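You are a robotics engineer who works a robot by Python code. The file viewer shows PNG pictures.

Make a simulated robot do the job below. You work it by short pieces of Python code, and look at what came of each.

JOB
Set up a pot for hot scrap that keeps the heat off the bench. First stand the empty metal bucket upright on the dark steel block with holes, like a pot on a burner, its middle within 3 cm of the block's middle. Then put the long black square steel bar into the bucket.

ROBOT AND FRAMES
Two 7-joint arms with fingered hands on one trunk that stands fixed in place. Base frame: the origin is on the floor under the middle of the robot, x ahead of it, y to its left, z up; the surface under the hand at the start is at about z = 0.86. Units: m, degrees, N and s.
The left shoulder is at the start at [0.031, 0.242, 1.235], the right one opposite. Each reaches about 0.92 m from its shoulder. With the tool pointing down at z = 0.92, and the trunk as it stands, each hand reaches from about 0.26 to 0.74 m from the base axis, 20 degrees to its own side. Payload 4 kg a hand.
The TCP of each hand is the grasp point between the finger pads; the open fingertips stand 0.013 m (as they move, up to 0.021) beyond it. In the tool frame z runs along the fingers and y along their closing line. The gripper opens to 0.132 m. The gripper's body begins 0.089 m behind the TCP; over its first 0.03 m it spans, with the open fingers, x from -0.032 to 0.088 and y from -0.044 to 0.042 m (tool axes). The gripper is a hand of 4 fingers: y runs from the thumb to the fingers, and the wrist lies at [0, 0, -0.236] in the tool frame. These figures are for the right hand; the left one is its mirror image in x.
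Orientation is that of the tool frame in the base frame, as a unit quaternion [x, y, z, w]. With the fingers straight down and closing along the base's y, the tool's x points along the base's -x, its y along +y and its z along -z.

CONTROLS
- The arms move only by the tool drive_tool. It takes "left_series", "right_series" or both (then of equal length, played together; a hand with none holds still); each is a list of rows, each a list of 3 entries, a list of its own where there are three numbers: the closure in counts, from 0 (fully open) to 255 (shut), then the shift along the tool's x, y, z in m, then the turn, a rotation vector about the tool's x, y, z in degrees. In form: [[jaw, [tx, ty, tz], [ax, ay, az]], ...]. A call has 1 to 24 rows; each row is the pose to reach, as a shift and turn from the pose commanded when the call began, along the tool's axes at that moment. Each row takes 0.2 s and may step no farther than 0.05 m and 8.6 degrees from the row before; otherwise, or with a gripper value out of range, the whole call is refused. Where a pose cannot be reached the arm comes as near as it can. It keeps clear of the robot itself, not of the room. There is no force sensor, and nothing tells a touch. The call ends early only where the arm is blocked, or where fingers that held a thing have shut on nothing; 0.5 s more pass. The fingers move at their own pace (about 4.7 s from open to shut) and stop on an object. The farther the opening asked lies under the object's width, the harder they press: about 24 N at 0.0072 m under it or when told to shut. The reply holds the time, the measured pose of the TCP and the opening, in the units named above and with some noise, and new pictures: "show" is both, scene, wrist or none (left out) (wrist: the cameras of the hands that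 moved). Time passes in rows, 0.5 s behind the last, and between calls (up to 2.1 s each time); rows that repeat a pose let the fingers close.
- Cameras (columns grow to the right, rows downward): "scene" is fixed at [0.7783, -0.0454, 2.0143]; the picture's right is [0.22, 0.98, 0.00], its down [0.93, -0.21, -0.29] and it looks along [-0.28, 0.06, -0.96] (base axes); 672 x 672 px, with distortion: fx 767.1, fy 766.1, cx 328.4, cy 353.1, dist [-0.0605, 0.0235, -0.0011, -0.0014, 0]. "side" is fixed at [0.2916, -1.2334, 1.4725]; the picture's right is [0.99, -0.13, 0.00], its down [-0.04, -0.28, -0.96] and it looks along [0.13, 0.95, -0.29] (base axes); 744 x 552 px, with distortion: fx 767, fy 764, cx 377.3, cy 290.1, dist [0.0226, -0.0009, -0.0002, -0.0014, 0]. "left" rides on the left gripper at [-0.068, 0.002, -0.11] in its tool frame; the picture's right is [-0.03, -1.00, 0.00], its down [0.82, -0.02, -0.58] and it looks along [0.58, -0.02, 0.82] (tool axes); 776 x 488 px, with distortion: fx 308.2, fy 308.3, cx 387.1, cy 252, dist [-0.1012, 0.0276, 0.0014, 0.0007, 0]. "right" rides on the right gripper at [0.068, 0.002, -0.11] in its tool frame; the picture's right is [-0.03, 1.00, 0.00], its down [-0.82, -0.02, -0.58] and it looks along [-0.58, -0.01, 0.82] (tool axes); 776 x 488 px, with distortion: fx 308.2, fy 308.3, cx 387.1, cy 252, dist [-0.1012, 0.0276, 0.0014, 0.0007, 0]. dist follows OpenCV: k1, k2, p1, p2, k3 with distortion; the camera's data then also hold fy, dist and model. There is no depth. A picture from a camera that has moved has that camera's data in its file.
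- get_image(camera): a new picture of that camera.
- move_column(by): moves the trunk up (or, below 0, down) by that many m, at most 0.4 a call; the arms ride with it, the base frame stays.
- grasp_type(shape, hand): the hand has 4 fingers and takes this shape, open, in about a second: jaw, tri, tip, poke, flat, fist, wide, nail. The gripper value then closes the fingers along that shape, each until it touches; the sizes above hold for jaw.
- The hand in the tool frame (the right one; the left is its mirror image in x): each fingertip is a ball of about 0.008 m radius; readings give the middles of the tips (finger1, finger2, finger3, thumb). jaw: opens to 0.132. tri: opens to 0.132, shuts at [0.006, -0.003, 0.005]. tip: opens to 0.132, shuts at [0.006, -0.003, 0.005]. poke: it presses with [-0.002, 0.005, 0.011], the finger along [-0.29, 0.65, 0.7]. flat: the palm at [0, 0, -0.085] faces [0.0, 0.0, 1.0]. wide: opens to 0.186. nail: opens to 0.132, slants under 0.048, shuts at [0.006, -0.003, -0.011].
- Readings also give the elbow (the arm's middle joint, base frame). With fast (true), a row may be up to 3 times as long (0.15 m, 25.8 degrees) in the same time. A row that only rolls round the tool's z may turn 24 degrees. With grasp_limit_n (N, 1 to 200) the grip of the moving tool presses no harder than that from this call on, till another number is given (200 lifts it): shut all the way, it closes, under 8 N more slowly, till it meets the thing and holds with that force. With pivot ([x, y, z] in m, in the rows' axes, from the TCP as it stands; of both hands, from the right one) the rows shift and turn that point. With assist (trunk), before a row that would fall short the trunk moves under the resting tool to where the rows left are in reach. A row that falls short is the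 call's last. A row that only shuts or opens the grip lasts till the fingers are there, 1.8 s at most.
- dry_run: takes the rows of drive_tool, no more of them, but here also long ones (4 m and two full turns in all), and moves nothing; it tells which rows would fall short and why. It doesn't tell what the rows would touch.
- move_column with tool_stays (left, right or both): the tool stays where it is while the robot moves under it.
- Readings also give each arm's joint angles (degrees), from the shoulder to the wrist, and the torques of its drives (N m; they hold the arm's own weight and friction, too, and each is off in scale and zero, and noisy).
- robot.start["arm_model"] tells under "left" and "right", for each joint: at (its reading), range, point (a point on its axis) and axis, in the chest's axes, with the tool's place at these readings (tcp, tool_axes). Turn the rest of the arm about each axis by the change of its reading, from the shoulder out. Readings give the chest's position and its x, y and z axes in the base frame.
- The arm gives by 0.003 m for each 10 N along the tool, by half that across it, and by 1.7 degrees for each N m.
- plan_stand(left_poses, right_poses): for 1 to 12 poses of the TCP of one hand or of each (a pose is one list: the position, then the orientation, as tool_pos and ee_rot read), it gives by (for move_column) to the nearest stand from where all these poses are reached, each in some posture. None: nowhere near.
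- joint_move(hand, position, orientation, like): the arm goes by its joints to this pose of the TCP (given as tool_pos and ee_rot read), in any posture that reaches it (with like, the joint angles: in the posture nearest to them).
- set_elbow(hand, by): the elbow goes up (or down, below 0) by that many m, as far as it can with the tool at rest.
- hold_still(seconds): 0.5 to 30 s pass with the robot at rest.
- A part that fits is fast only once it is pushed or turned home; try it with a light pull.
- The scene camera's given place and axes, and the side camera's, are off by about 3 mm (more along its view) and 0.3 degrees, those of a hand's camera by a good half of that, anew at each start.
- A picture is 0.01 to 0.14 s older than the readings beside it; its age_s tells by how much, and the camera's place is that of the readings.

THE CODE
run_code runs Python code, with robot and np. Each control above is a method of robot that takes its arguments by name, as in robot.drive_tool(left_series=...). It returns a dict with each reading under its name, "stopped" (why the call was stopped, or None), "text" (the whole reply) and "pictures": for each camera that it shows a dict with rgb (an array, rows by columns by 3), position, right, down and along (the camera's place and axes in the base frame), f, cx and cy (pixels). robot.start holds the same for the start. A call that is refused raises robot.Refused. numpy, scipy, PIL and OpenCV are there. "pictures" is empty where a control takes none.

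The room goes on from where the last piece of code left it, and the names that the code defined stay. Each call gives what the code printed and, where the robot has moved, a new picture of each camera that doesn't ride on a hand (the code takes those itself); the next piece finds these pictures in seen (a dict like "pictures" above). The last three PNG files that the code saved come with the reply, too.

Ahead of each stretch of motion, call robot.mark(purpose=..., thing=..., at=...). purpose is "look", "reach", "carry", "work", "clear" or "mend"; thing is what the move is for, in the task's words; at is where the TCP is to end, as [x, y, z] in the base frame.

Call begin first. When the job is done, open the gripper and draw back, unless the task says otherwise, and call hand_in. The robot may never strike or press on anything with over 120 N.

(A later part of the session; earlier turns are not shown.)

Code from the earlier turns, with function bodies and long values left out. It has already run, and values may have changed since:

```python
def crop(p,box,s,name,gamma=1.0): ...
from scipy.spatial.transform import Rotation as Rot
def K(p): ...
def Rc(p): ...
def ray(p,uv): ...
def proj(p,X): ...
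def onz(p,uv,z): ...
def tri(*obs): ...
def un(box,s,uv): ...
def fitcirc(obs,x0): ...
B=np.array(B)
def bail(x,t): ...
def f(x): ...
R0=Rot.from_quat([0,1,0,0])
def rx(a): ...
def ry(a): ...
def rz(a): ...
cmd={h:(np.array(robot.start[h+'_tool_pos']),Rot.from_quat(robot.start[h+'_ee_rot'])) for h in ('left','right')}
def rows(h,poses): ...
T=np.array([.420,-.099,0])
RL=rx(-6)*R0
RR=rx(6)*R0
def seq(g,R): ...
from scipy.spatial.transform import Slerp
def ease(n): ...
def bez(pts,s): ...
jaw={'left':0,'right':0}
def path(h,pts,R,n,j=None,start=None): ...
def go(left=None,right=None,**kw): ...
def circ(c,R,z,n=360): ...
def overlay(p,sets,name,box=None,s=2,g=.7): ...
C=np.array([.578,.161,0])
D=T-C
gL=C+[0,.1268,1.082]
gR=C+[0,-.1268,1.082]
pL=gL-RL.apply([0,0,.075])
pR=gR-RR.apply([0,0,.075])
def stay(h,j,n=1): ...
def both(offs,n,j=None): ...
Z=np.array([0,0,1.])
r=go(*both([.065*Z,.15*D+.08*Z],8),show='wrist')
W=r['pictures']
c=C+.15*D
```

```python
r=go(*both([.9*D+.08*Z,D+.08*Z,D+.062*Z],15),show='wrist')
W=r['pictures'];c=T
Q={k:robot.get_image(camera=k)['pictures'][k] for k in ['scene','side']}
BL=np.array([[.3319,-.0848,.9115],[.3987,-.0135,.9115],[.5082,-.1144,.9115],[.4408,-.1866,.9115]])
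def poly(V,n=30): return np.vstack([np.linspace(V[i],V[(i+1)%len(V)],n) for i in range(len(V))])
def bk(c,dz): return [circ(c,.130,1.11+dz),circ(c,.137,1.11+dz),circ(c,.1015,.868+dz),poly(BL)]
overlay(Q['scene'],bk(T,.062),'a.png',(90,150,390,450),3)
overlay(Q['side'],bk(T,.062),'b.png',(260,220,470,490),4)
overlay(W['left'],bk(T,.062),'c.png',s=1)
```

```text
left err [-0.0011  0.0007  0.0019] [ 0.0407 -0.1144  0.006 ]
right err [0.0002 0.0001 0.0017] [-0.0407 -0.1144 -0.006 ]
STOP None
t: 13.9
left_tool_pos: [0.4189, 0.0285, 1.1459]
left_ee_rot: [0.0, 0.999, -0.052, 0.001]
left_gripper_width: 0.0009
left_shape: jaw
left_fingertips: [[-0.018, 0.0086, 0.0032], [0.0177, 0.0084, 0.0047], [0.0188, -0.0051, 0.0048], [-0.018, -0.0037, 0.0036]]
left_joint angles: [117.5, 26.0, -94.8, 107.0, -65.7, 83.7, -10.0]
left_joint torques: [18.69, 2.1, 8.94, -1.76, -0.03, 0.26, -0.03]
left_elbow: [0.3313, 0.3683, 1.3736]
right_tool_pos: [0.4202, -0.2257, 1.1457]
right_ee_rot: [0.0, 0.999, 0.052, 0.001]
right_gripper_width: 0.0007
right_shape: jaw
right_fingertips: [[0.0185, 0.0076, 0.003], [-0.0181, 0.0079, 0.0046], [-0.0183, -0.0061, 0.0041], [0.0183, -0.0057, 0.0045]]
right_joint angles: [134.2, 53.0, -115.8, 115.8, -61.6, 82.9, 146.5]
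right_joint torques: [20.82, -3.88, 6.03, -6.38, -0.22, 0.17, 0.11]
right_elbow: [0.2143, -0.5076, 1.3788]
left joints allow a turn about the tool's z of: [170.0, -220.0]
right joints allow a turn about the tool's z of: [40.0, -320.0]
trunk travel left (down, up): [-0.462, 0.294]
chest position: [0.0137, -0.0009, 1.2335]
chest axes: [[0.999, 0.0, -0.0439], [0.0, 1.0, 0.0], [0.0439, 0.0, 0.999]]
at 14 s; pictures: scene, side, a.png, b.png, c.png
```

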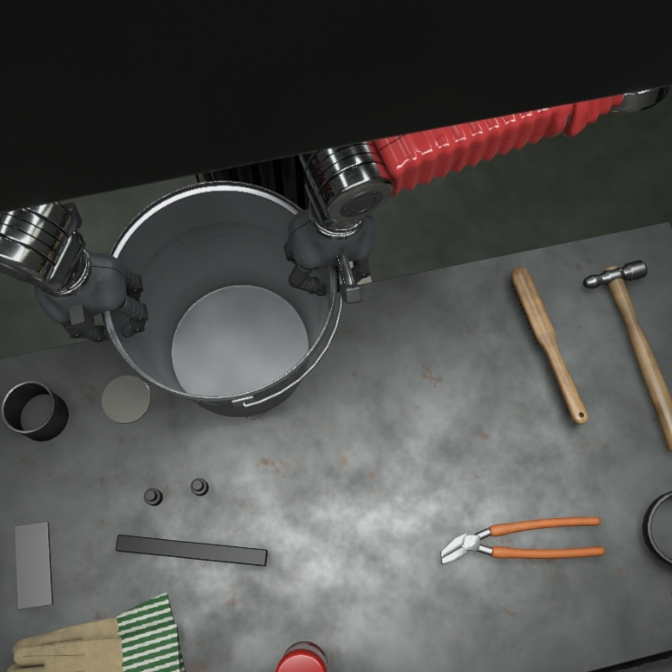

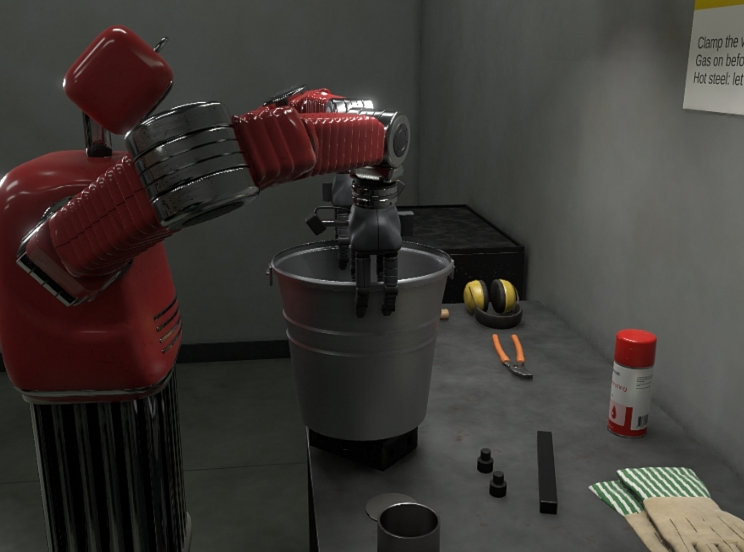

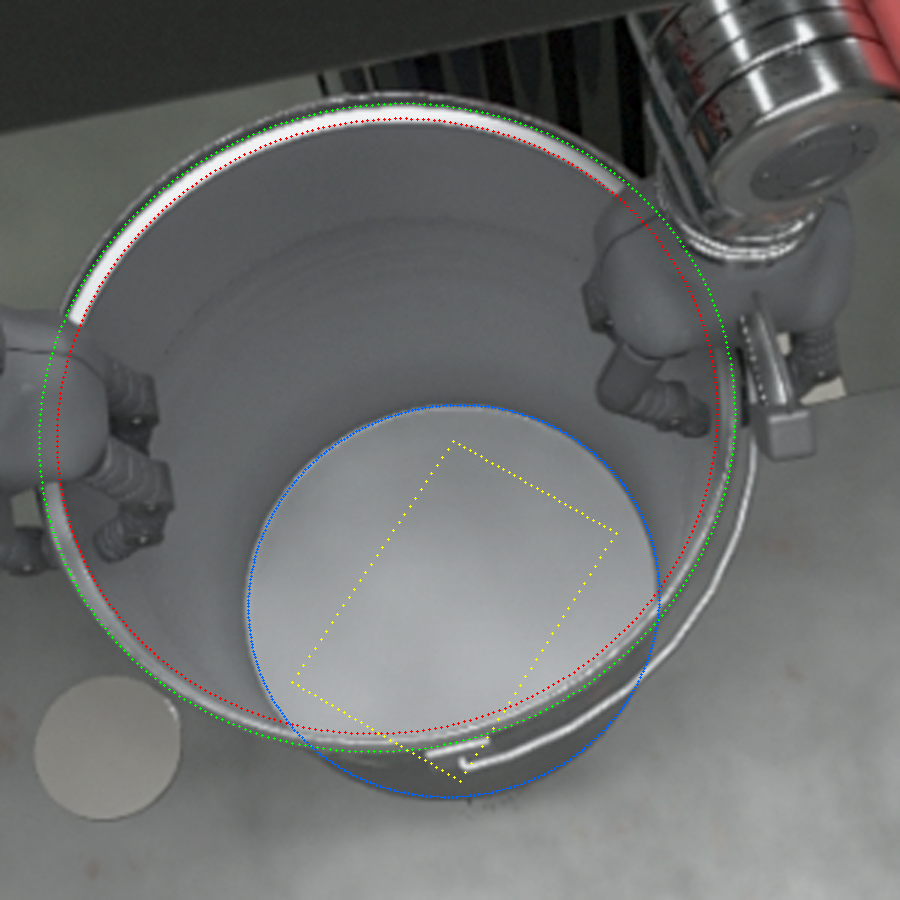

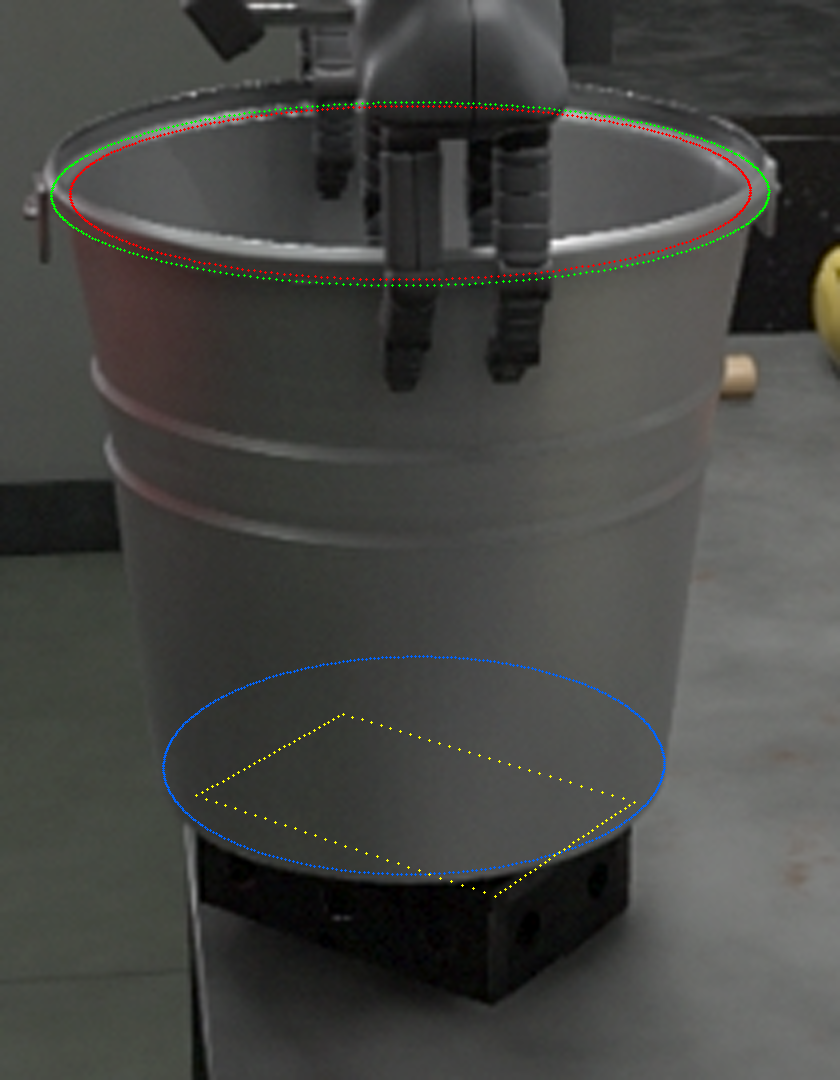

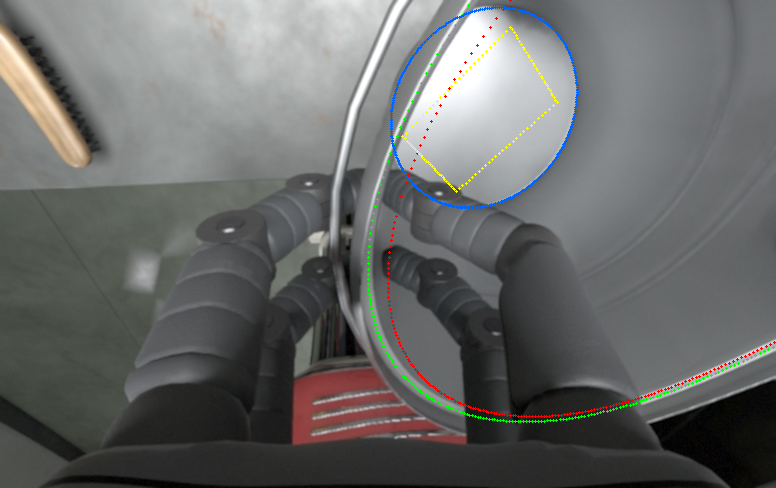

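```python
r=go(*both([D+.046*Z],5),show='wrist')
W=r['pictures']
Q={k:robot.get_image(camera=k)['pictures'][k] for k in ['scene','side']}
def bk(c,dz): return [circ(c,.130,1.108+dz),circ(c,.137,1.119+dz),circ(c,.1015,.868+dz),poly(BL)]
overlay(Q['side'],bk(T,.048),'b.png',(260,220,470,490),4)
```

```text
left err [-0.0013  0.      0.0049] [ 0.0407 -0.2288  0.012 ]
right err [0.0019 0.0003 0.0042] [-0.0407 -0.2288 -0.012 ]
STOP None
t: 15.1
left_tool_pos: [0.4187, 0.0278, 1.1329]
left_ee_rot: [0.0, 0.999, -0.052, 0.002]
left_gripper_width: 0.001
left_shape: jaw
left_fingertips: [[-0.018, 0.0086, 0.0032], [0.0177, 0.0084, 0.0047], [0.0188, -0.0051, 0.0048], [-0.018, -0.0037, 0.0036]]
left_joint angles: [116.3, 26.1, -95.5, 107.9, -67.2, 82.5, -9.6]
left_joint torques: [14.5, -0.34, 5.78, -0.85, 0.06, -0.12, 0.09]
left_elbow: [0.3332, 0.3703, 1.3678]
right_tool_pos: [0.4219, -0.2255, 1.1322]
right_ee_rot: [0.0, 0.999, 0.052, 0.002]
right_gripper_width: 0.0007
right_shape: jaw
right_fingertips: [[0.0185, 0.0076, 0.003], [-0.0181, 0.0079, 0.0046], [-0.0183, -0.0061, 0.0041], [0.0183, -0.0057, 0.0045]]
right_joint angles: [132.8, 53.2, -116.3, 116.6, -63.1, 81.5, 146.8]
right_joint torques: [17.14, -3.83, 4.86, -3.56, 0.14, -0.13, 0.08]
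right_elbow: [0.22, -0.5119, 1.3756]
left joints allow a turn about the tool's z of: [160.0, -220.0]
right joints allow a turn about the tool's z of: [30.0, -320.0]
trunk travel left (down, up): [-0.462, 0.294]
chest position: [0.0121, -0.0001, 1.2334]
chest axes: [[0.9991, 0.0, -0.043], [0.0, 1.0, 0.0002], [0.043, -0.0002, 0.9991]]
at 15 s; pictures: scene, side, b.png
```

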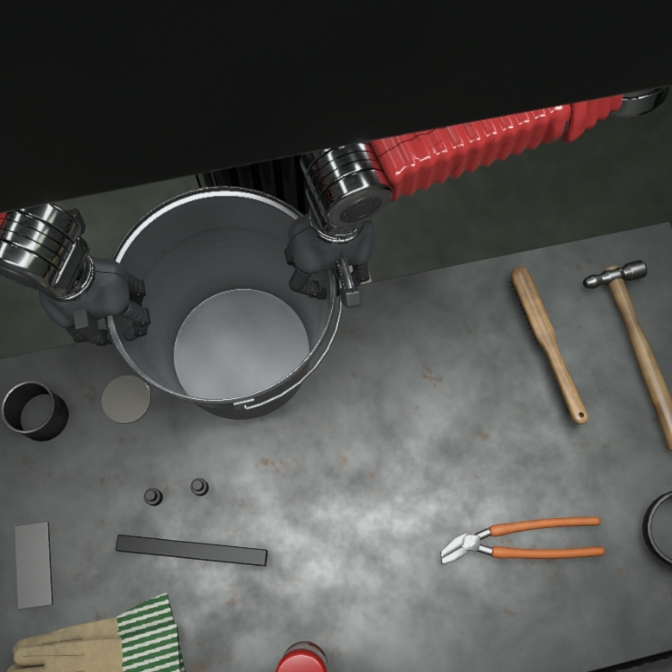

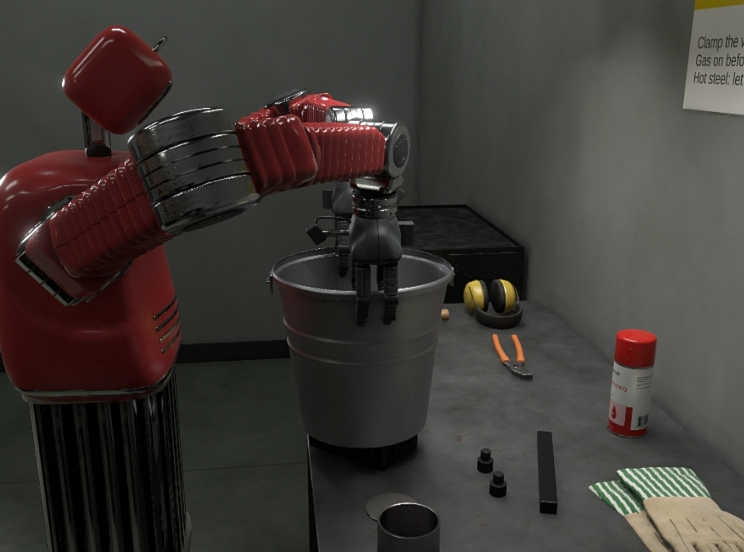

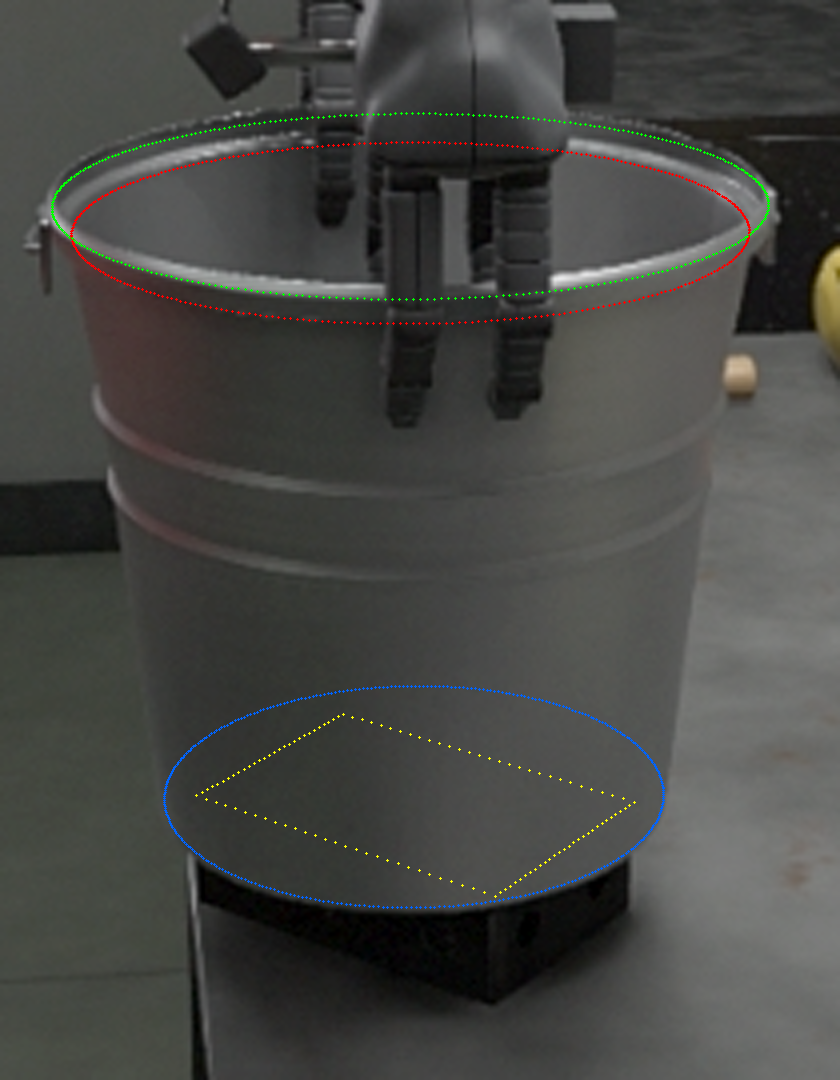

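```python
AM=robot.start['arm_model']['right']
chest=(np.array(r['chest position']),np.array(r['chest axes']))
def fk(q,ch=None):
    cp,ca=ch or chest
    R=np.eye(3);t=np.zeros(3);pts=[];ax=[]
    for i in range(7):
        p=np.array(AM['point'][i]);a=np.array(AM['axis'][i]);a=a/np.linalg.norm(a)
        pts.append(R@p+t);ax.append(R@a)
        Ri=Rot.from_rotvec(a*np.radians(q[i]-AM['at'][i])).as_matrix()
        t=R@(p-Ri@p)+t;R=R@Ri
    tcp=R@np.array(AM['tcp'])+t;Rt=R@np.array(AM['tool_axes']).T
    return ca.T@tcp+cp,ca.T@Rt,np.array(pts)@ca+cp,np.array(ax)@ca
q=np.array(r['right_joint angles']);o=fk(q);print(o[0],r['right_tool_pos'],Rot.from_matrix(o[1]).as_quat(),o[2][3],r['right_elbow'])
def ik(q,p,R,ch=None):
    q=np.array(q,float)
    for _ in range(40):
        t,Rt,pts,ax=fk(q,ch)
        e=np.r_[p-t,(R*Rot.from_matrix(Rt).inv()).as_rotvec()]
        if np.linalg.norm(e)<1e-4: break
        J=np.vstack([np.cross(ax,t-pts).T,ax.T])
        q+=np.degrees(J.T@np.linalg.solve(J@J.T+1e-4*np.eye(6),e))
    return q,np.linalg.norm(e)
def swivel(pts):
    s,e,w=pts[1],pts[3],pts[5];u=(w-s)/np.linalg.norm(w-s);v=e-s-u*((e-s)@u)
    up=Z-u*u[2];up/=np.linalg.norm(up);out=np.cross(u,up)
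    return np.degrees(np.arctan2(v@out,v@up)),np.linalg.norm(v)
hist=[[135.3, 29.9, -98.4, 68.7, -59.0, 115.2, 133.1],[124.7, 11.3, -109.0, 83.0, -54.6, 78.3, 154.1],[113.7, 4.0, -112.2, 64.3, -58.4, 77.1, 143.7],[122.1, 10.7, -110.3, 71.3, -54.6, 82.4, 144.2],[134.2, 53.0, -115.8, 115.8, -61.6, 82.9, 146.5]]
for a,b in zip(hist[:-1],hist[1:]):
    A,Bq=fk(a),fk(b);qq=a
    sl=Slerp([0,1],Rot.from_matrix([A[1],Bq[1]]))
    for s in np.linspace(0,1,20): qq,_=ik(qq,A[0]+(Bq[0]-A[0])*s,sl(s))
    print(np.round(qq,1),b,swivel(fk(qq)[2]),swivel(Bq[2]))
BK=np.vstack([circ(T,.103+(.135-.103)*s+(.004 if s==1 else 0),.912+.26*s,90) for s in np.linspace(0,1,14)])
def segd(a,b,X):
    u=b-a;s=np.clip((X-a)@u/(u@u),0,1);return np.linalg.norm(X-a-s[:,None]*u,axis=1),s
def clear(q,ch=None):
    t,Rt,p,ax=fk(q,ch)
    d1,_=segd(p[1],p[3],BK);d2,s=segd(p[3],p[5],BK)
    def cyl(c,a,R,h):
        v=BK-c;al=v@a;rad=np.linalg.norm(v-al[:,None]*a,axis=1);return np.hypot(np.maximum(abs(al)-h,0),np.maximum(rad-R,0)).min()
    L=(BK-t)@Rt
    def box(lo,hi): return np.linalg.norm(np.maximum(np.maximum(np.array(lo)-L,L-np.array(hi)),0),axis=1).min()
    return np.round([d1.min()-.05,cyl(p[3],ax[3],.052,.052),(d2-(.047-.014*s)).min(),cyl(p[5],ax[5],.036,.042),min(box([-.045,-.06,-.2],[.036,.06,.013]),box([0,-.015,-.14],[.09,.015,-.095]))],3)
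u=(B[2]+B[3]-B[0]-B[1])/2;u[2]=0;u/=np.linalg.norm(u);yaw=np.degrees(np.arctan2(u[1],u[0]));bc=B.mean(0);print(yaw,bc)
for pre,roll in ((0,0),(6,0),(6,5),(0,8)):
    RB=rz(yaw)*ry(-pre)*rx(-roll)*R0
    gB=bc-.025*u;gB[2]=.877
    up=cmd['right'][0]-RR.apply([0,0,.08])
    ps=path('right',[up],RR,5)+path('right',[np.array([.56,-.36,1.26]),np.array([.66,-.32,1.12]),gB-RB.apply([0,0,.15]),gB],RB,18,start=(up,RR))
    qq=q;print('pre',pre,roll,RB.apply([0,0,-1]))
    for j,p,R in ps[4:]:
        qq,e=ik(qq,p,R);o=fk(qq)
        if (pre,roll)==(6,0) or p[2]<.89: print(np.round(p,3),np.round(qq),round(e,4),np.round(swivel(o[2]),2),clear(qq))
```

```text
[ 0.4199 -0.2256  1.1331] [0.4219, -0.2255, 1.1322] [-0.0005  0.9987  0.0515  0.0022] [ 0.2181 -0.5091  1.3752] [0.22, -0.5119, 1.3756]
[ 118.9   12.8 -100.7   83.   -61.8   83.7  157.5] [124.7, 11.3, -109.0, 83.0, -54.6, 78.3, 154.1] (np.float64(69.82577945978208), np.float64(0.20175360176282472)) (np.float64(60.59893116534383), np.float64(0.20175618353942254))
[ 113.8    4.  -112.4   64.3  -58.2   77.   143.6] [113.7, 4.0, -112.2, 64.3, -58.4, 77.1, 143.7] (np.float64(61.53714740574437), np.float64(0.15457849970514453)) (np.float64(61.81245819027444), np.float64(0.15450442405437154))
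[ 121.7   10.9 -109.5   71.3  -55.3   82.8  144.5] [122.1, 10.7, -110.3, 71.3, -54.6, 82.4, 144.2] (np.float64(62.77644523342974), np.float64(0.1727607049389841)) (np.float64(61.96652334657156), np.float64(0.17274660006708958))
[ 135.    52.8 -116.8  115.8  -61.3   82.4  146.2] [134.2, 53.0, -115.8, 115.8, -61.6, 82.9, 146.5] (np.float64(74.61167536153137), np.float64(0.27081795003400383)) (np.float64(75.24445490595171), np.float64(0.27081763620945526))
72.06775983177153 [ 0.6871 -0.2273  0.8825]
pre 0 0 [0. 0. 1.]
[ 0.679 -0.251  0.882] [  90.   19. -113.   41.  -73.   73.   38.] 0.0 [68.13  0.09] [0.053 0.051 0.031 0.116 0.111]
[ 0.679 -0.251  0.877] [  89.   19. -113.   40.  -73.   72.   38.] 0.0 [68.08  0.09] [0.051 0.048 0.03  0.116 0.11 ]
pre 6 0 [-0.0322 -0.0995  0.9945]
[ 0.42  -0.234  1.208] [ 138.   52. -113.  110.  -56.   90.  144.] 0.0 [77.34  0.26] [0.231 0.32  0.236 0.235 0.022]
[ 0.423 -0.237  1.209] [ 138.   52. -113.  109.  -56.   91.  142.] 0.0001 [77.55  0.26] [0.23  0.32  0.237 0.237 0.023]
[ 0.433 -0.246  1.212] [ 138.   52. -113.  107.  -57.   92.  139.] 0.0 [78.1   0.25] [0.23  0.318 0.241 0.241 0.027]
[ 0.449 -0.258  1.216] [ 137.   52. -113.  103.  -58.   93.  133.] 0.0 [78.75  0.25] [0.23  0.315 0.246 0.246 0.032]
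[ 0.472 -0.274  1.218] [ 135.   51. -112.   98.  -59.   94.  125.] 0.0 [79.22  0.24] [0.229 0.309 0.251 0.25  0.036]
[ 0.5   -0.29   1.216] [ 133.   49. -112.   91.  -60.   95.  116.] 0.0 [79.22  0.22] [0.226 0.298 0.253 0.251 0.036]
[ 0.533 -0.304  1.206] [ 129.   47. -112.   84.  -62.   95.  105.] 0.0 [78.55  0.2 ] [0.221 0.281 0.249 0.247 0.039]
[ 0.567 -0.312  1.187] [ 125.   44. -112.   76.  -63.   94.   95.] 0.0 [77.3   0.19] [0.213 0.259 0.237 0.236 0.055]
[ 0.598 -0.313  1.158] [ 120.   41. -112.   70.  -65.   91.   86.] 0.0 [75.8   0.17] [0.201 0.233 0.216 0.219 0.076]
[ 0.624 -0.307  1.123] [ 115.   37. -112.   64.  -66.   88.   78.] 0.0 [74.4   0.15] [0.187 0.206 0.191 0.197 0.092]
[ 0.644 -0.298  1.086] [ 111.   35. -112.   60.  -67.   85.   70.] 0.0 [73.24  0.14] [0.17  0.18  0.164 0.174 0.103]
[ 0.658 -0.287  1.047] [ 107.   32. -111.   57.  -68.   82.   64.] 0.0 [72.34  0.14] [0.153 0.157 0.137 0.152 0.109]
[ 0.667 -0.277  1.01 ] [ 103.   30. -111.   55.  -69.   79.   58.] 0.0 [71.66  0.13] [0.136 0.137 0.113 0.134 0.111]
[ 0.673 -0.268  0.974] [  99.   28. -111.   52.  -69.   76.   52.] 0.0 [71.17  0.12] [0.119 0.121 0.092 0.122 0.11 ]
[ 0.676 -0.261  0.942] [  96.   26. -111.   50.  -70.   74.   47.] 0.0 [70.82  0.12] [0.105 0.106 0.076 0.117 0.109]
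[ 0.678 -0.256  0.915] [  93.   25. -111.   48.  -70.   72.   43.] 0.0 [70.6   0.11] [0.092 0.092 0.064 0.116 0.113]
[ 0.679 -0.253  0.895] [  91.   24. -111.   46.  -71.   70.   39.] 0.0 [70.47  0.11] [0.082 0.082 0.057 0.119 0.112]
[ 0.679 -0.252  0.882] [  90.   23. -111.   45.  -71.   69.   37.] 0.0 [70.42  0.1 ] [0.076 0.075 0.053 0.122 0.113]
[ 0.679 -0.251  0.877] [  89.   23. -111.   44.  -71.   69.   36.] 0.0 [70.4  0.1] [0.074 0.072 0.052 0.123 0.113]
pre 6 5 [-0.115  -0.0722  0.9907]
[ 0.679 -0.251  0.882] [  91.   27. -113.   55.  -76.   63.   44.] 0.0 [69.44  0.13] [0.099 0.099 0.06  0.104 0.096]
[ 0.679 -0.251  0.877] [  91.   27. -113.   54.  -76.   63.   43.] 0.0 [69.41  0.13] [0.097 0.097 0.059 0.105 0.097]
pre 0 8 [-0.1324  0.0429  0.9903]
[ 0.679 -0.251  0.882] [  93.   25. -116.   57.  -81.   64.   50.] 0.0 [66.55  0.13] [0.09  0.09  0.042 0.086 0.085]
[ 0.679 -0.251  0.877] [  93.   24. -116.   56.  -81.   63.   49.] 0.0 [66.48  0.13] [0.088 0.088 0.042 0.086 0.085]
at 15 s; pictures: none, as the robot has not moved
```

```python
uL=cmd['left'][0]-RL.apply([0,0,.095]);uR=cmd['right'][0]-RR.apply([0,0,.09])
robot.mark(purpose='clear',thing='empty metal bucket',at=uL.tolist())
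jaw['left']=jaw['right']=155
r=go(stay('left',155)+path('left',[uL],RL,6),stay('right',155)+path('right',[uR],RR,6))
Q={k:robot.get_image(camera=k)['pictures'][k] for k in ['scene','side']}
overlay(Q['scene'],bk(T,.0495),'a.png',(90,150,390,450),3)
RB=rz(yaw)*ry(-6)*R0
gB=bc-.025*u;gB[2]=.877
pB=gB-RB.apply([0,0,.075])
psR=path('right',[np.array([.55,-.34,1.25]),np.array([.66,-.31,1.12]),gB-RB.apply([0,0,.17]),pB],RB,18,150)
psL=path('left',[np.array([.42,.15,1.25]),np.array([.42,.27,1.24])],RL,18)
print(robot.dry_run(left_series=rows('left',psL),right_series=rows('right',psR))['text'])
qq=r['right_joint angles']
for j,p,R in psR:
    qq,e=ik(qq,p,R);print(np.round(p,3),np.round(qq),clear(qq))
```

```text
left err [-0.0005  0.002   0.0016] [ 0.1551 -0.2288  0.012 ]
right err [0.0006 0.0004 0.0014] [-0.0407 -0.1084 -0.1204]
STOP None
t: 18.4
left_tool_pos: [0.4195, 0.0397, 1.2241]
left_ee_rot: [0.0, 0.999, -0.051, 0.002]
left_gripper_width: 0.0524
left_shape: jaw
left_fingertips: [[-0.0176, 0.034, 0.0051], [0.0178, 0.0339, 0.005], [0.018, -0.0336, 0.005], [-0.0176, -0.0341, 0.0058]]
left_joint angles: [123.2, 26.1, -90.6, 100.7, -59.0, 91.6, -13.5]
left_joint torques: [15.94, 0.17, 7.42, -2.13, 0.06, -0.19, 0.03]
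left_elbow: [0.3179, 0.3711, 1.4046]
right_tool_pos: [0.4206, -0.2348, 1.2189]
right_ee_rot: [0.001, 0.999, 0.052, 0.001]
right_gripper_width: 0.0519
right_shape: jaw
right_fingertips: [[0.0175, 0.034, 0.0056], [-0.0175, 0.0346, 0.0053], [-0.0177, -0.0351, 0.0054], [0.0182, -0.0343, 0.0044]]
right_joint angles: [139.5, 51.7, -112.4, 108.8, -55.3, 91.5, 143.5]
right_joint torques: [17.84, -3.9, 4.92, -5.16, -0.1, -0.03, 0.05]
right_elbow: [0.2059, -0.4997, 1.4042]
left joints allow a turn about the tool's z of: [160.0, -220.0]
right joints allow a turn about the tool's z of: [30.0, -320.0]
trunk travel left (down, up): [-0.462, 0.294]
chest position: [0.0122, 0.0001, 1.2338]
chest axes: [[0.9991, 0.0, -0.043], [0.0, 1.0, 0.0], [0.043, 0.0, 0.9991]]
every row is in reach
left fingertips at the last pose, as now bent (base frame): [[0.436, 0.304, 1.233], [0.4, 0.304, 1.233], [0.4, 0.237, 1.24], [0.436, 0.237, 1.24]]
right fingertips at the last pose, as now bent (base frame): [[0.64, -0.264, 0.947], [0.651, -0.23, 0.95], [0.716, -0.251, 0.951], [0.705, -0.285, 0.947]]
[ 0.423 -0.238  1.218] [ 139.   52. -112.  108.  -55.   92.  142.] [0.231 0.321 0.246 0.246 0.033]
[ 0.432 -0.244  1.22 ] [ 138.   52. -112.  106.  -56.   92.  139.] [0.23  0.319 0.248 0.249 0.035]
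[ 0.446 -0.255  1.222] [ 137.   51. -112.  103.  -57.   93.  133.] [0.23  0.316 0.251 0.252 0.038]
[ 0.466 -0.267  1.222] [ 136.   51. -112.   99.  -58.   94.  126.] [0.229 0.309 0.253 0.253 0.04 ]
[ 0.49  -0.28   1.219] [ 133.   49. -112.   93.  -60.   95.  118.] [0.227 0.3   0.253 0.252 0.038]
[ 0.518 -0.291  1.211] [ 130.   48. -112.   87.  -61.   95.  109.] [0.223 0.286 0.249 0.247 0.033]
[ 0.548 -0.299  1.196] [ 127.   45. -112.   81.  -63.   94.   99.] [0.217 0.268 0.24  0.238 0.038]
[ 0.577 -0.303  1.176] [ 123.   42. -112.   75.  -64.   92.   90.] [0.208 0.247 0.226 0.226 0.056]
[ 0.604 -0.302  1.151] [ 119.   39. -111.   69.  -65.   90.   81.] [0.197 0.224 0.207 0.21  0.075]
[ 0.627 -0.298  1.122] [ 115.   36. -111.   64.  -66.   88.   72.] [0.183 0.199 0.186 0.193 0.09 ]
[ 0.645 -0.291  1.092] [ 111.   34. -111.   60.  -67.   86.   65.] [0.168 0.176 0.164 0.176 0.101]
[ 0.659 -0.283  1.062] [ 107.   31. -111.   56.  -68.   84.   58.] [0.153 0.155 0.142 0.158 0.106]
[ 0.668 -0.275  1.033] [ 104.   30. -110.   54.  -68.   81.   53.] [0.139 0.139 0.122 0.143 0.108]
[ 0.673 -0.268  1.007] [ 102.   28. -110.   53.  -69.   79.   48.] [0.127 0.126 0.105 0.131 0.106]
[ 0.675 -0.263  0.984] [  99.   27. -110.   52.  -70.   77.   44.] [0.118 0.118 0.092 0.123 0.104]
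[ 0.676 -0.26   0.967] [  98.   27. -110.   51.  -70.   76.   41.] [0.112 0.112 0.084 0.119 0.102]
[ 0.677 -0.259  0.956] [  97.   27. -110.   51.  -70.   75.   39.] [0.108 0.108 0.079 0.117 0.101]
[ 0.677 -0.259  0.952] [  96.   26. -110.   51.  -71.   74.   39.] [0.106 0.107 0.077 0.116 0.101]
at 18 s; pictures: scene, side, a.png
```

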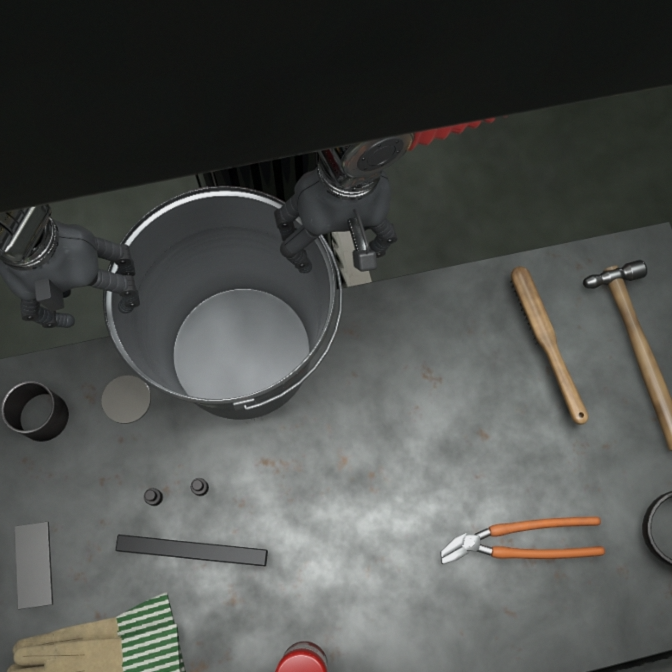

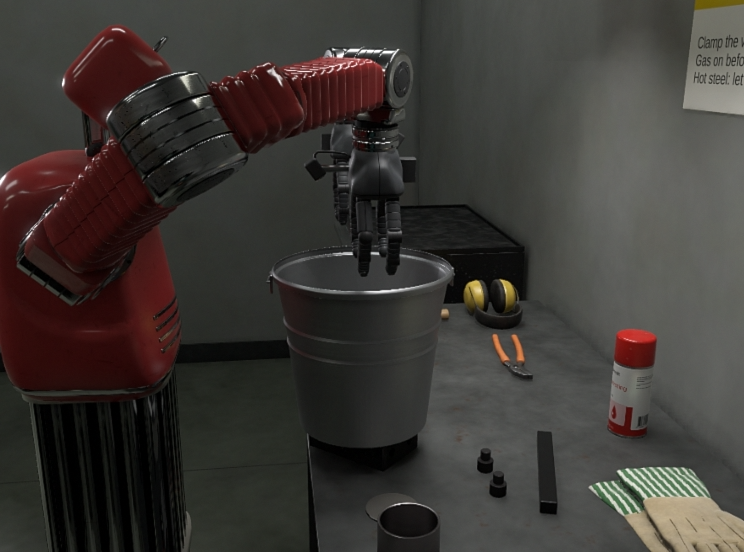

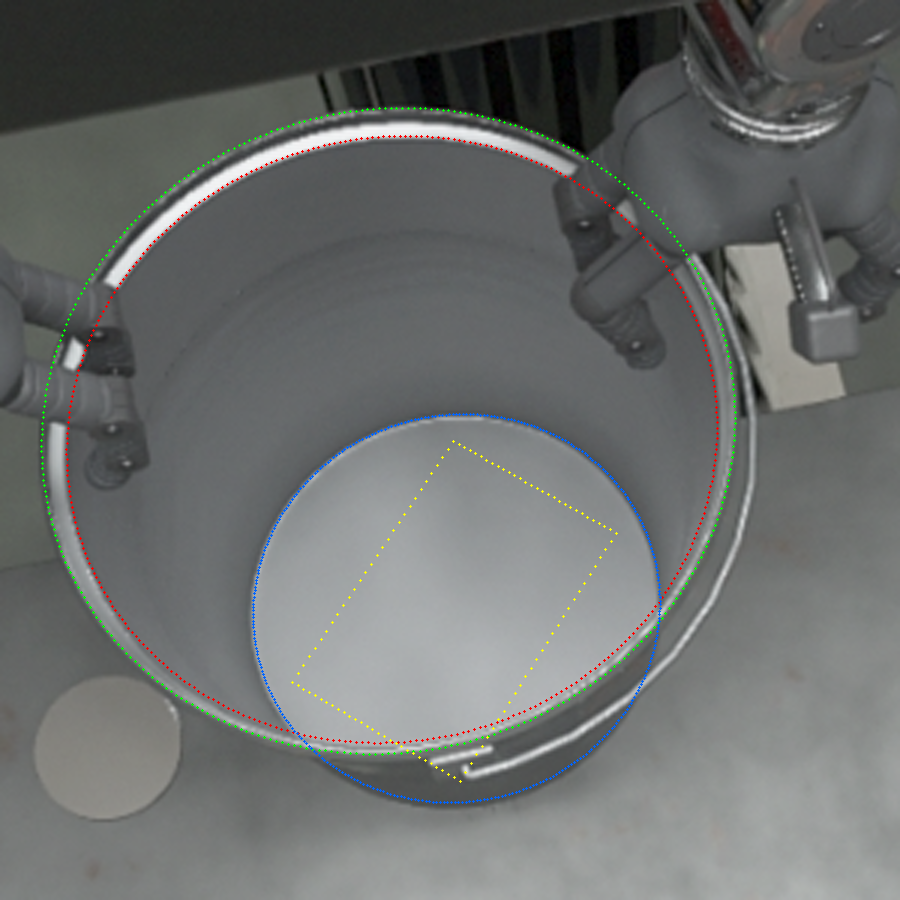

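```python
robot.mark(purpose='reach',thing='long black square steel bar',at=gB.tolist())
Qb=Q
r=go(psL,psR,show='wrist');W=r['pictures']
print(clear(r['right_joint angles']))
BT=B[[0,1,3,2]];BB=BT.copy();BB[:,2]=.862
overlay(W['right'],[poly(BT,60),poly(BB,60),[gB]],'right.png')
```

```text
left err [-0.0021  0.0005  0.0018] [ 0.1551 -0.2288  0.012 ]
right err [-0.0013 -0.0016  0.0018] [-0.2551 -0.0026  0.084 ]
STOP None
t: 22.4
left_tool_pos: [0.4179, 0.2705, 1.2418]
left_ee_rot: [0.0, 0.999, -0.051, 0.002]
left_gripper_width: 0.0524
left_shape: jaw
left_fingertips: [[-0.0176, 0.034, 0.0051], [0.0178, 0.0339, 0.005], [0.018, -0.0336, 0.005], [-0.0176, -0.0341, 0.0058]]
left_joint angles: [124.5, 56.9, -89.9, 106.1, -61.1, 105.6, -35.1]
left_joint torques: [13.17, -5.57, 6.2, -1.51, 0.1, -0.11, 0.06]
left_elbow: [0.2152, 0.5224, 1.353]
right_tool_pos: [0.6757, -0.2602, 0.9534]
right_ee_rot: [-0.588, 0.807, 0.029, 0.041]
right_gripper_width: 0.0534
right_shape: jaw
right_fingertips: [[0.0176, 0.0351, 0.005], [-0.0175, 0.0346, 0.0053], [-0.0174, -0.0347, 0.0054], [0.0178, -0.0349, 0.005]]
right_joint angles: [96.6, 27.1, -110.0, 51.4, -70.9, 74.4, 39.0]
right_joint torques: [31.32, -0.71, 4.64, -3.02, -0.04, -0.01, -0.03]
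right_elbow: [0.3561, -0.3783, 1.2491]
left joints allow a turn about the tool's z of: [140.0, -220.0]
right joints allow a turn about the tool's z of: [140.0, -210.0]
trunk travel left (down, up): [-0.462, 0.294]
chest position: [0.0122, -0.0, 1.2338]
chest axes: [[0.9991, 0.0, -0.043], [0.0, 1.0, 0.0001], [0.043, -0.0001, 0.9991]]
[0.11  0.111 0.08  0.117 0.101]
at 22 s; pictures: scene, side, right.png
```

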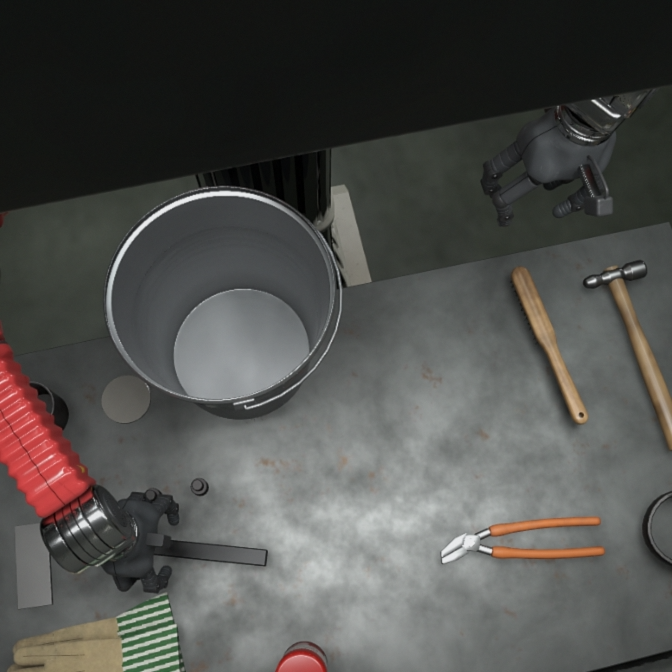

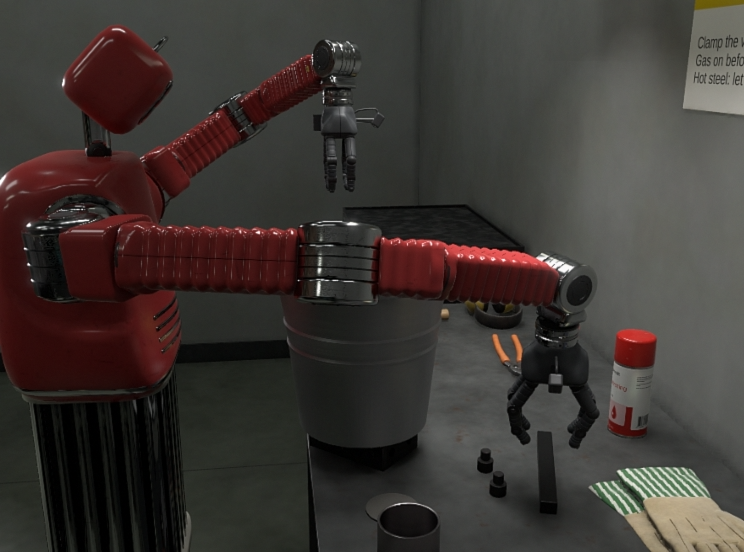

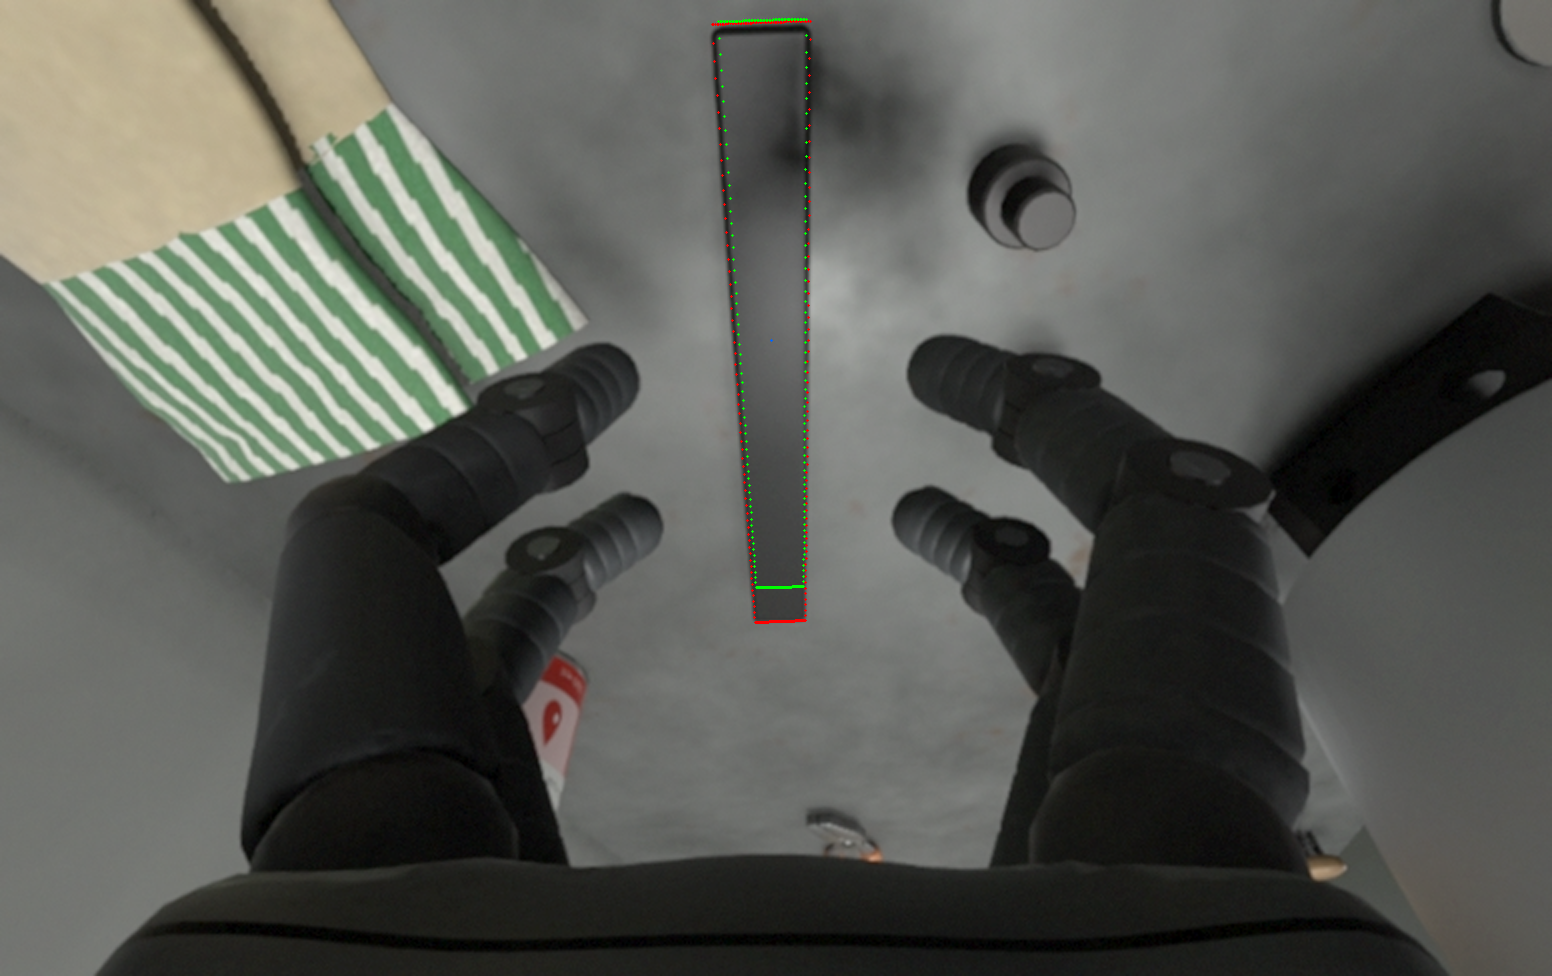

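```python
gB=bc-.007*u;gB[2]=.876
qq,e=ik(r['right_joint angles'],gB,RB);print(qq,clear(qq))
ps=path('right',[gB-RB.apply([0,0,.035]),gB],RB,7,165)
d=robot.dry_run(right_series=rows('right',ps))['text'];print(d)
if d.startswith('every') and clear(qq).min()>.03:
    robot.mark(purpose='reach',thing='long black square steel bar',at=gB.tolist())
    r=go(None,ps,show='wrist');W=r['pictures']
    overlay(W['right'],[poly(BT,60),poly(BB,60),[gB]],'right.png',s=1)
    Q={k:robot.get_image(camera=k)['pictures'][k] for k in ['scene','side']}
    crop(Q['side'],(470,390,630,530),6,'b.png',0.55)
```

```text
[  88.348    20.0442 -110.108    41.363   -71.0075   69.4309   36.2211] [0.057 0.054 0.036 0.118 0.11 ]
every row is in reach
right fingertips at the last pose, as now bent (base frame): [[0.648, -0.239, 0.871], [0.66, -0.206, 0.875], [0.725, -0.227, 0.875], [0.714, -0.261, 0.871]]
right err [0.0011 0.0002 0.0015] [-0.1612  0.0731 -0.071 ]
STOP None
t: 24.0
left_tool_pos: [0.418, 0.2704, 1.2418]
left_ee_rot: [0.0, 0.999, -0.051, 0.002]
left_gripper_width: 0.0524
left_shape: jaw
left_fingertips: [[-0.0176, 0.034, 0.0051], [0.0178, 0.0339, 0.005], [0.018, -0.0336, 0.005], [-0.0176, -0.0341, 0.0058]]
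left_joint angles: [124.5, 56.9, -89.9, 106.1, -61.1, 105.6, -35.1]
left_joint torques: [13.5, -5.07, 6.45, -1.34, 0.1, -0.1, 0.05]
left_elbow: [0.2152, 0.5224, 1.353]
right_tool_pos: [0.6861, -0.2338, 0.8775]
right_ee_rot: [-0.587, 0.808, 0.03, 0.041]
right_gripper_width: 0.0459
right_shape: jaw
right_fingertips: [[0.0187, 0.0308, 0.0046], [-0.0183, 0.0309, 0.0052], [-0.0176, -0.0313, 0.0044], [0.0186, -0.0322, 0.0056]]
right_joint angles: [88.5, 20.2, -109.6, 41.7, -71.6, 69.7, 36.6]
right_joint torques: [33.43, 0.33, 3.61, -2.5, -0.13, -0.12, 0.09]
right_elbow: [0.37, -0.3383, 1.204]
right joints allow a turn about the tool's z of: [140.0, -210.0]
trunk travel left (down, up): [-0.462, 0.294]
chest position: [0.0124, 0.0001, 1.2338]
chest axes: [[0.9991, 0.0, -0.0431], [0.0, 1.0, 0.0], [0.0431, 0.0, 0.9991]]
at 24 s; pictures: scene, side, right.png, b.png
```

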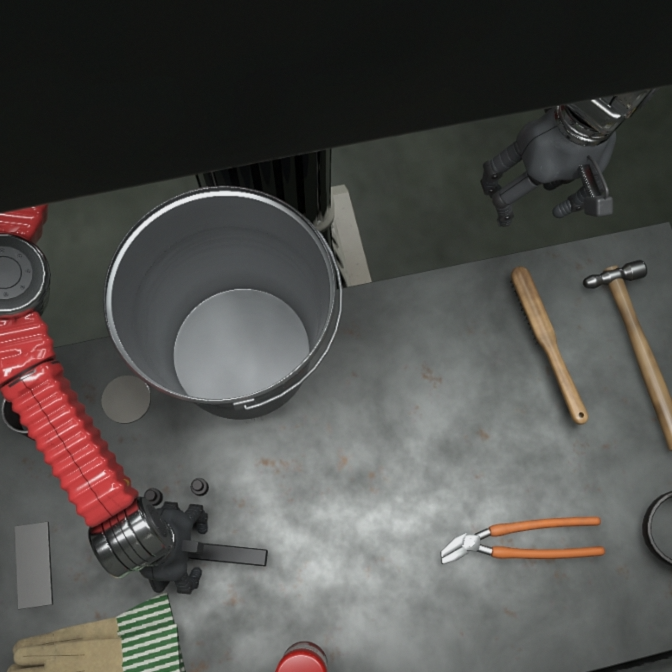

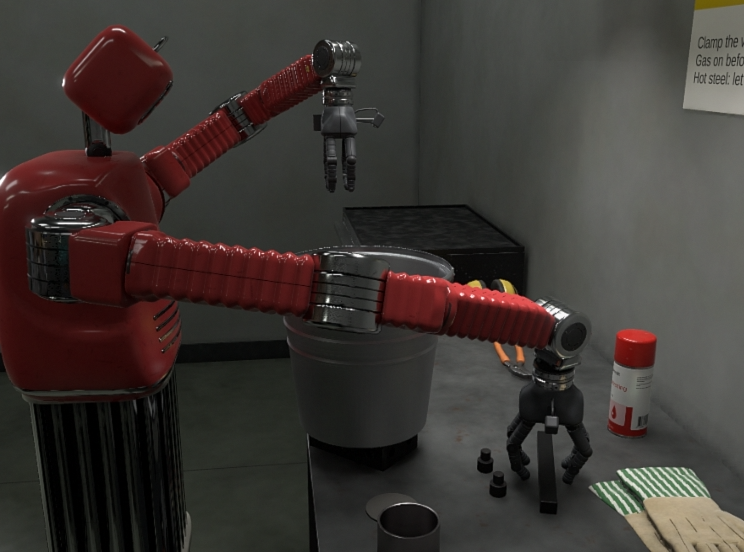

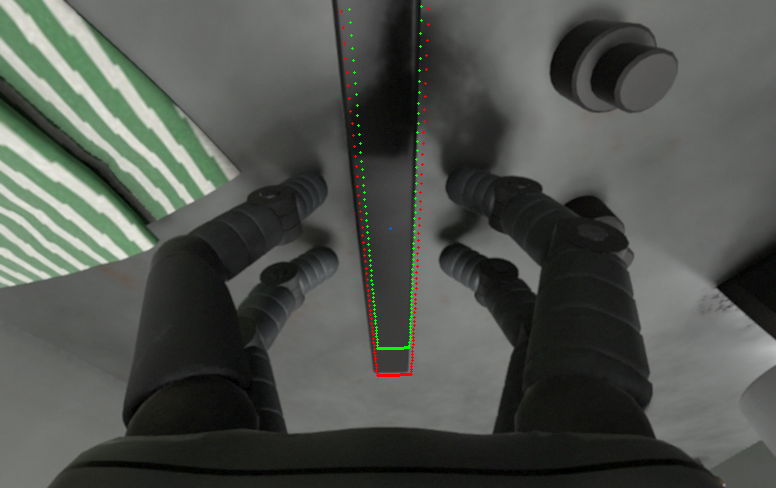

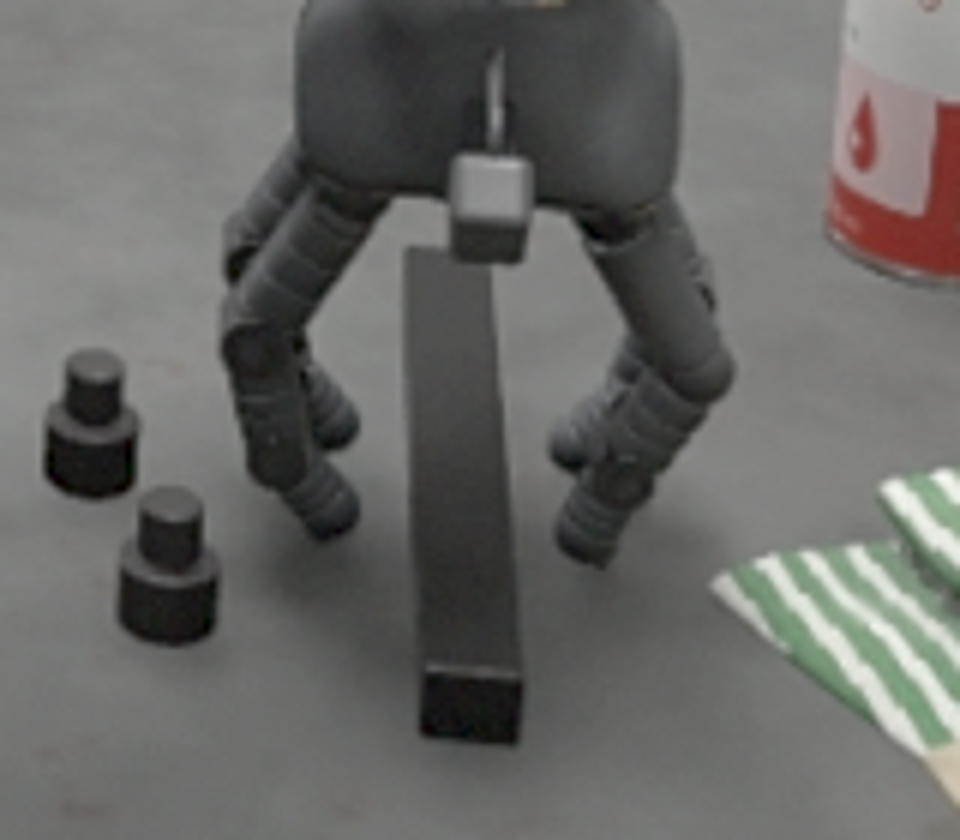

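```python
r=go(None,stay('right',255),show='wrist');W=r['pictures'];r_bar=r
overlay(W['right'],[poly(BT,60),poly(BB,60),[gB]],'right.png',s=1)
Q={k:robot.get_image(camera=k)['pictures'][k] for k in ['scene','side']}
crop(Q['side'],(470,390,630,530),6,'b.png',0.55)
```

```text
right err [0.0019 0.0013 0.0023] [-0.2551 -0.0026  0.084 ]
STOP None
t: 25.9
left_tool_pos: [0.4181, 0.2707, 1.242]
left_ee_rot: [0.0, 0.999, -0.051, 0.001]
left_gripper_width: 0.0524
left_shape: jaw
left_fingertips: [[-0.0176, 0.034, 0.0051], [0.0178, 0.0339, 0.005], [0.018, -0.0336, 0.005], [-0.0176, -0.0341, 0.0058]]
left_joint angles: [124.5, 56.9, -89.8, 106.1, -61.0, 105.6, -35.1]
left_joint torques: [13.56, -4.4, 7.11, -1.22, 0.15, -0.11, 0.04]
left_elbow: [0.2152, 0.5224, 1.353]
right_tool_pos: [0.6869, -0.2327, 0.8783]
right_ee_rot: [-0.588, 0.807, 0.029, 0.041]
right_gripper_width: 0.0201
right_shape: jaw
right_fingertips: [[0.0182, 0.0165, 0.0041], [-0.0176, 0.0153, 0.0042], [-0.0185, -0.0166, 0.0048], [0.0173, -0.0168, 0.0051]]
right_joint angles: [88.5, 20.2, -109.7, 41.8, -71.6, 69.7, 36.7]
right_joint torques: [33.58, -0.69, 3.81, -2.41, 0.07, 0.17, 0.09]
right_elbow: [0.37, -0.3383, 1.204]
right joints allow a turn about the tool's z of: [140.0, -210.0]
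trunk travel left (down, up): [-0.462, 0.294]
chest position: [0.0131, 0.0002, 1.2346]
chest axes: [[0.9991, 0.0, -0.0434], [0.0, 1.0, 0.0001], [0.0434, -0.0001, 0.9991]]
at 26 s; pictures: scene, side, right.png, b.png
```

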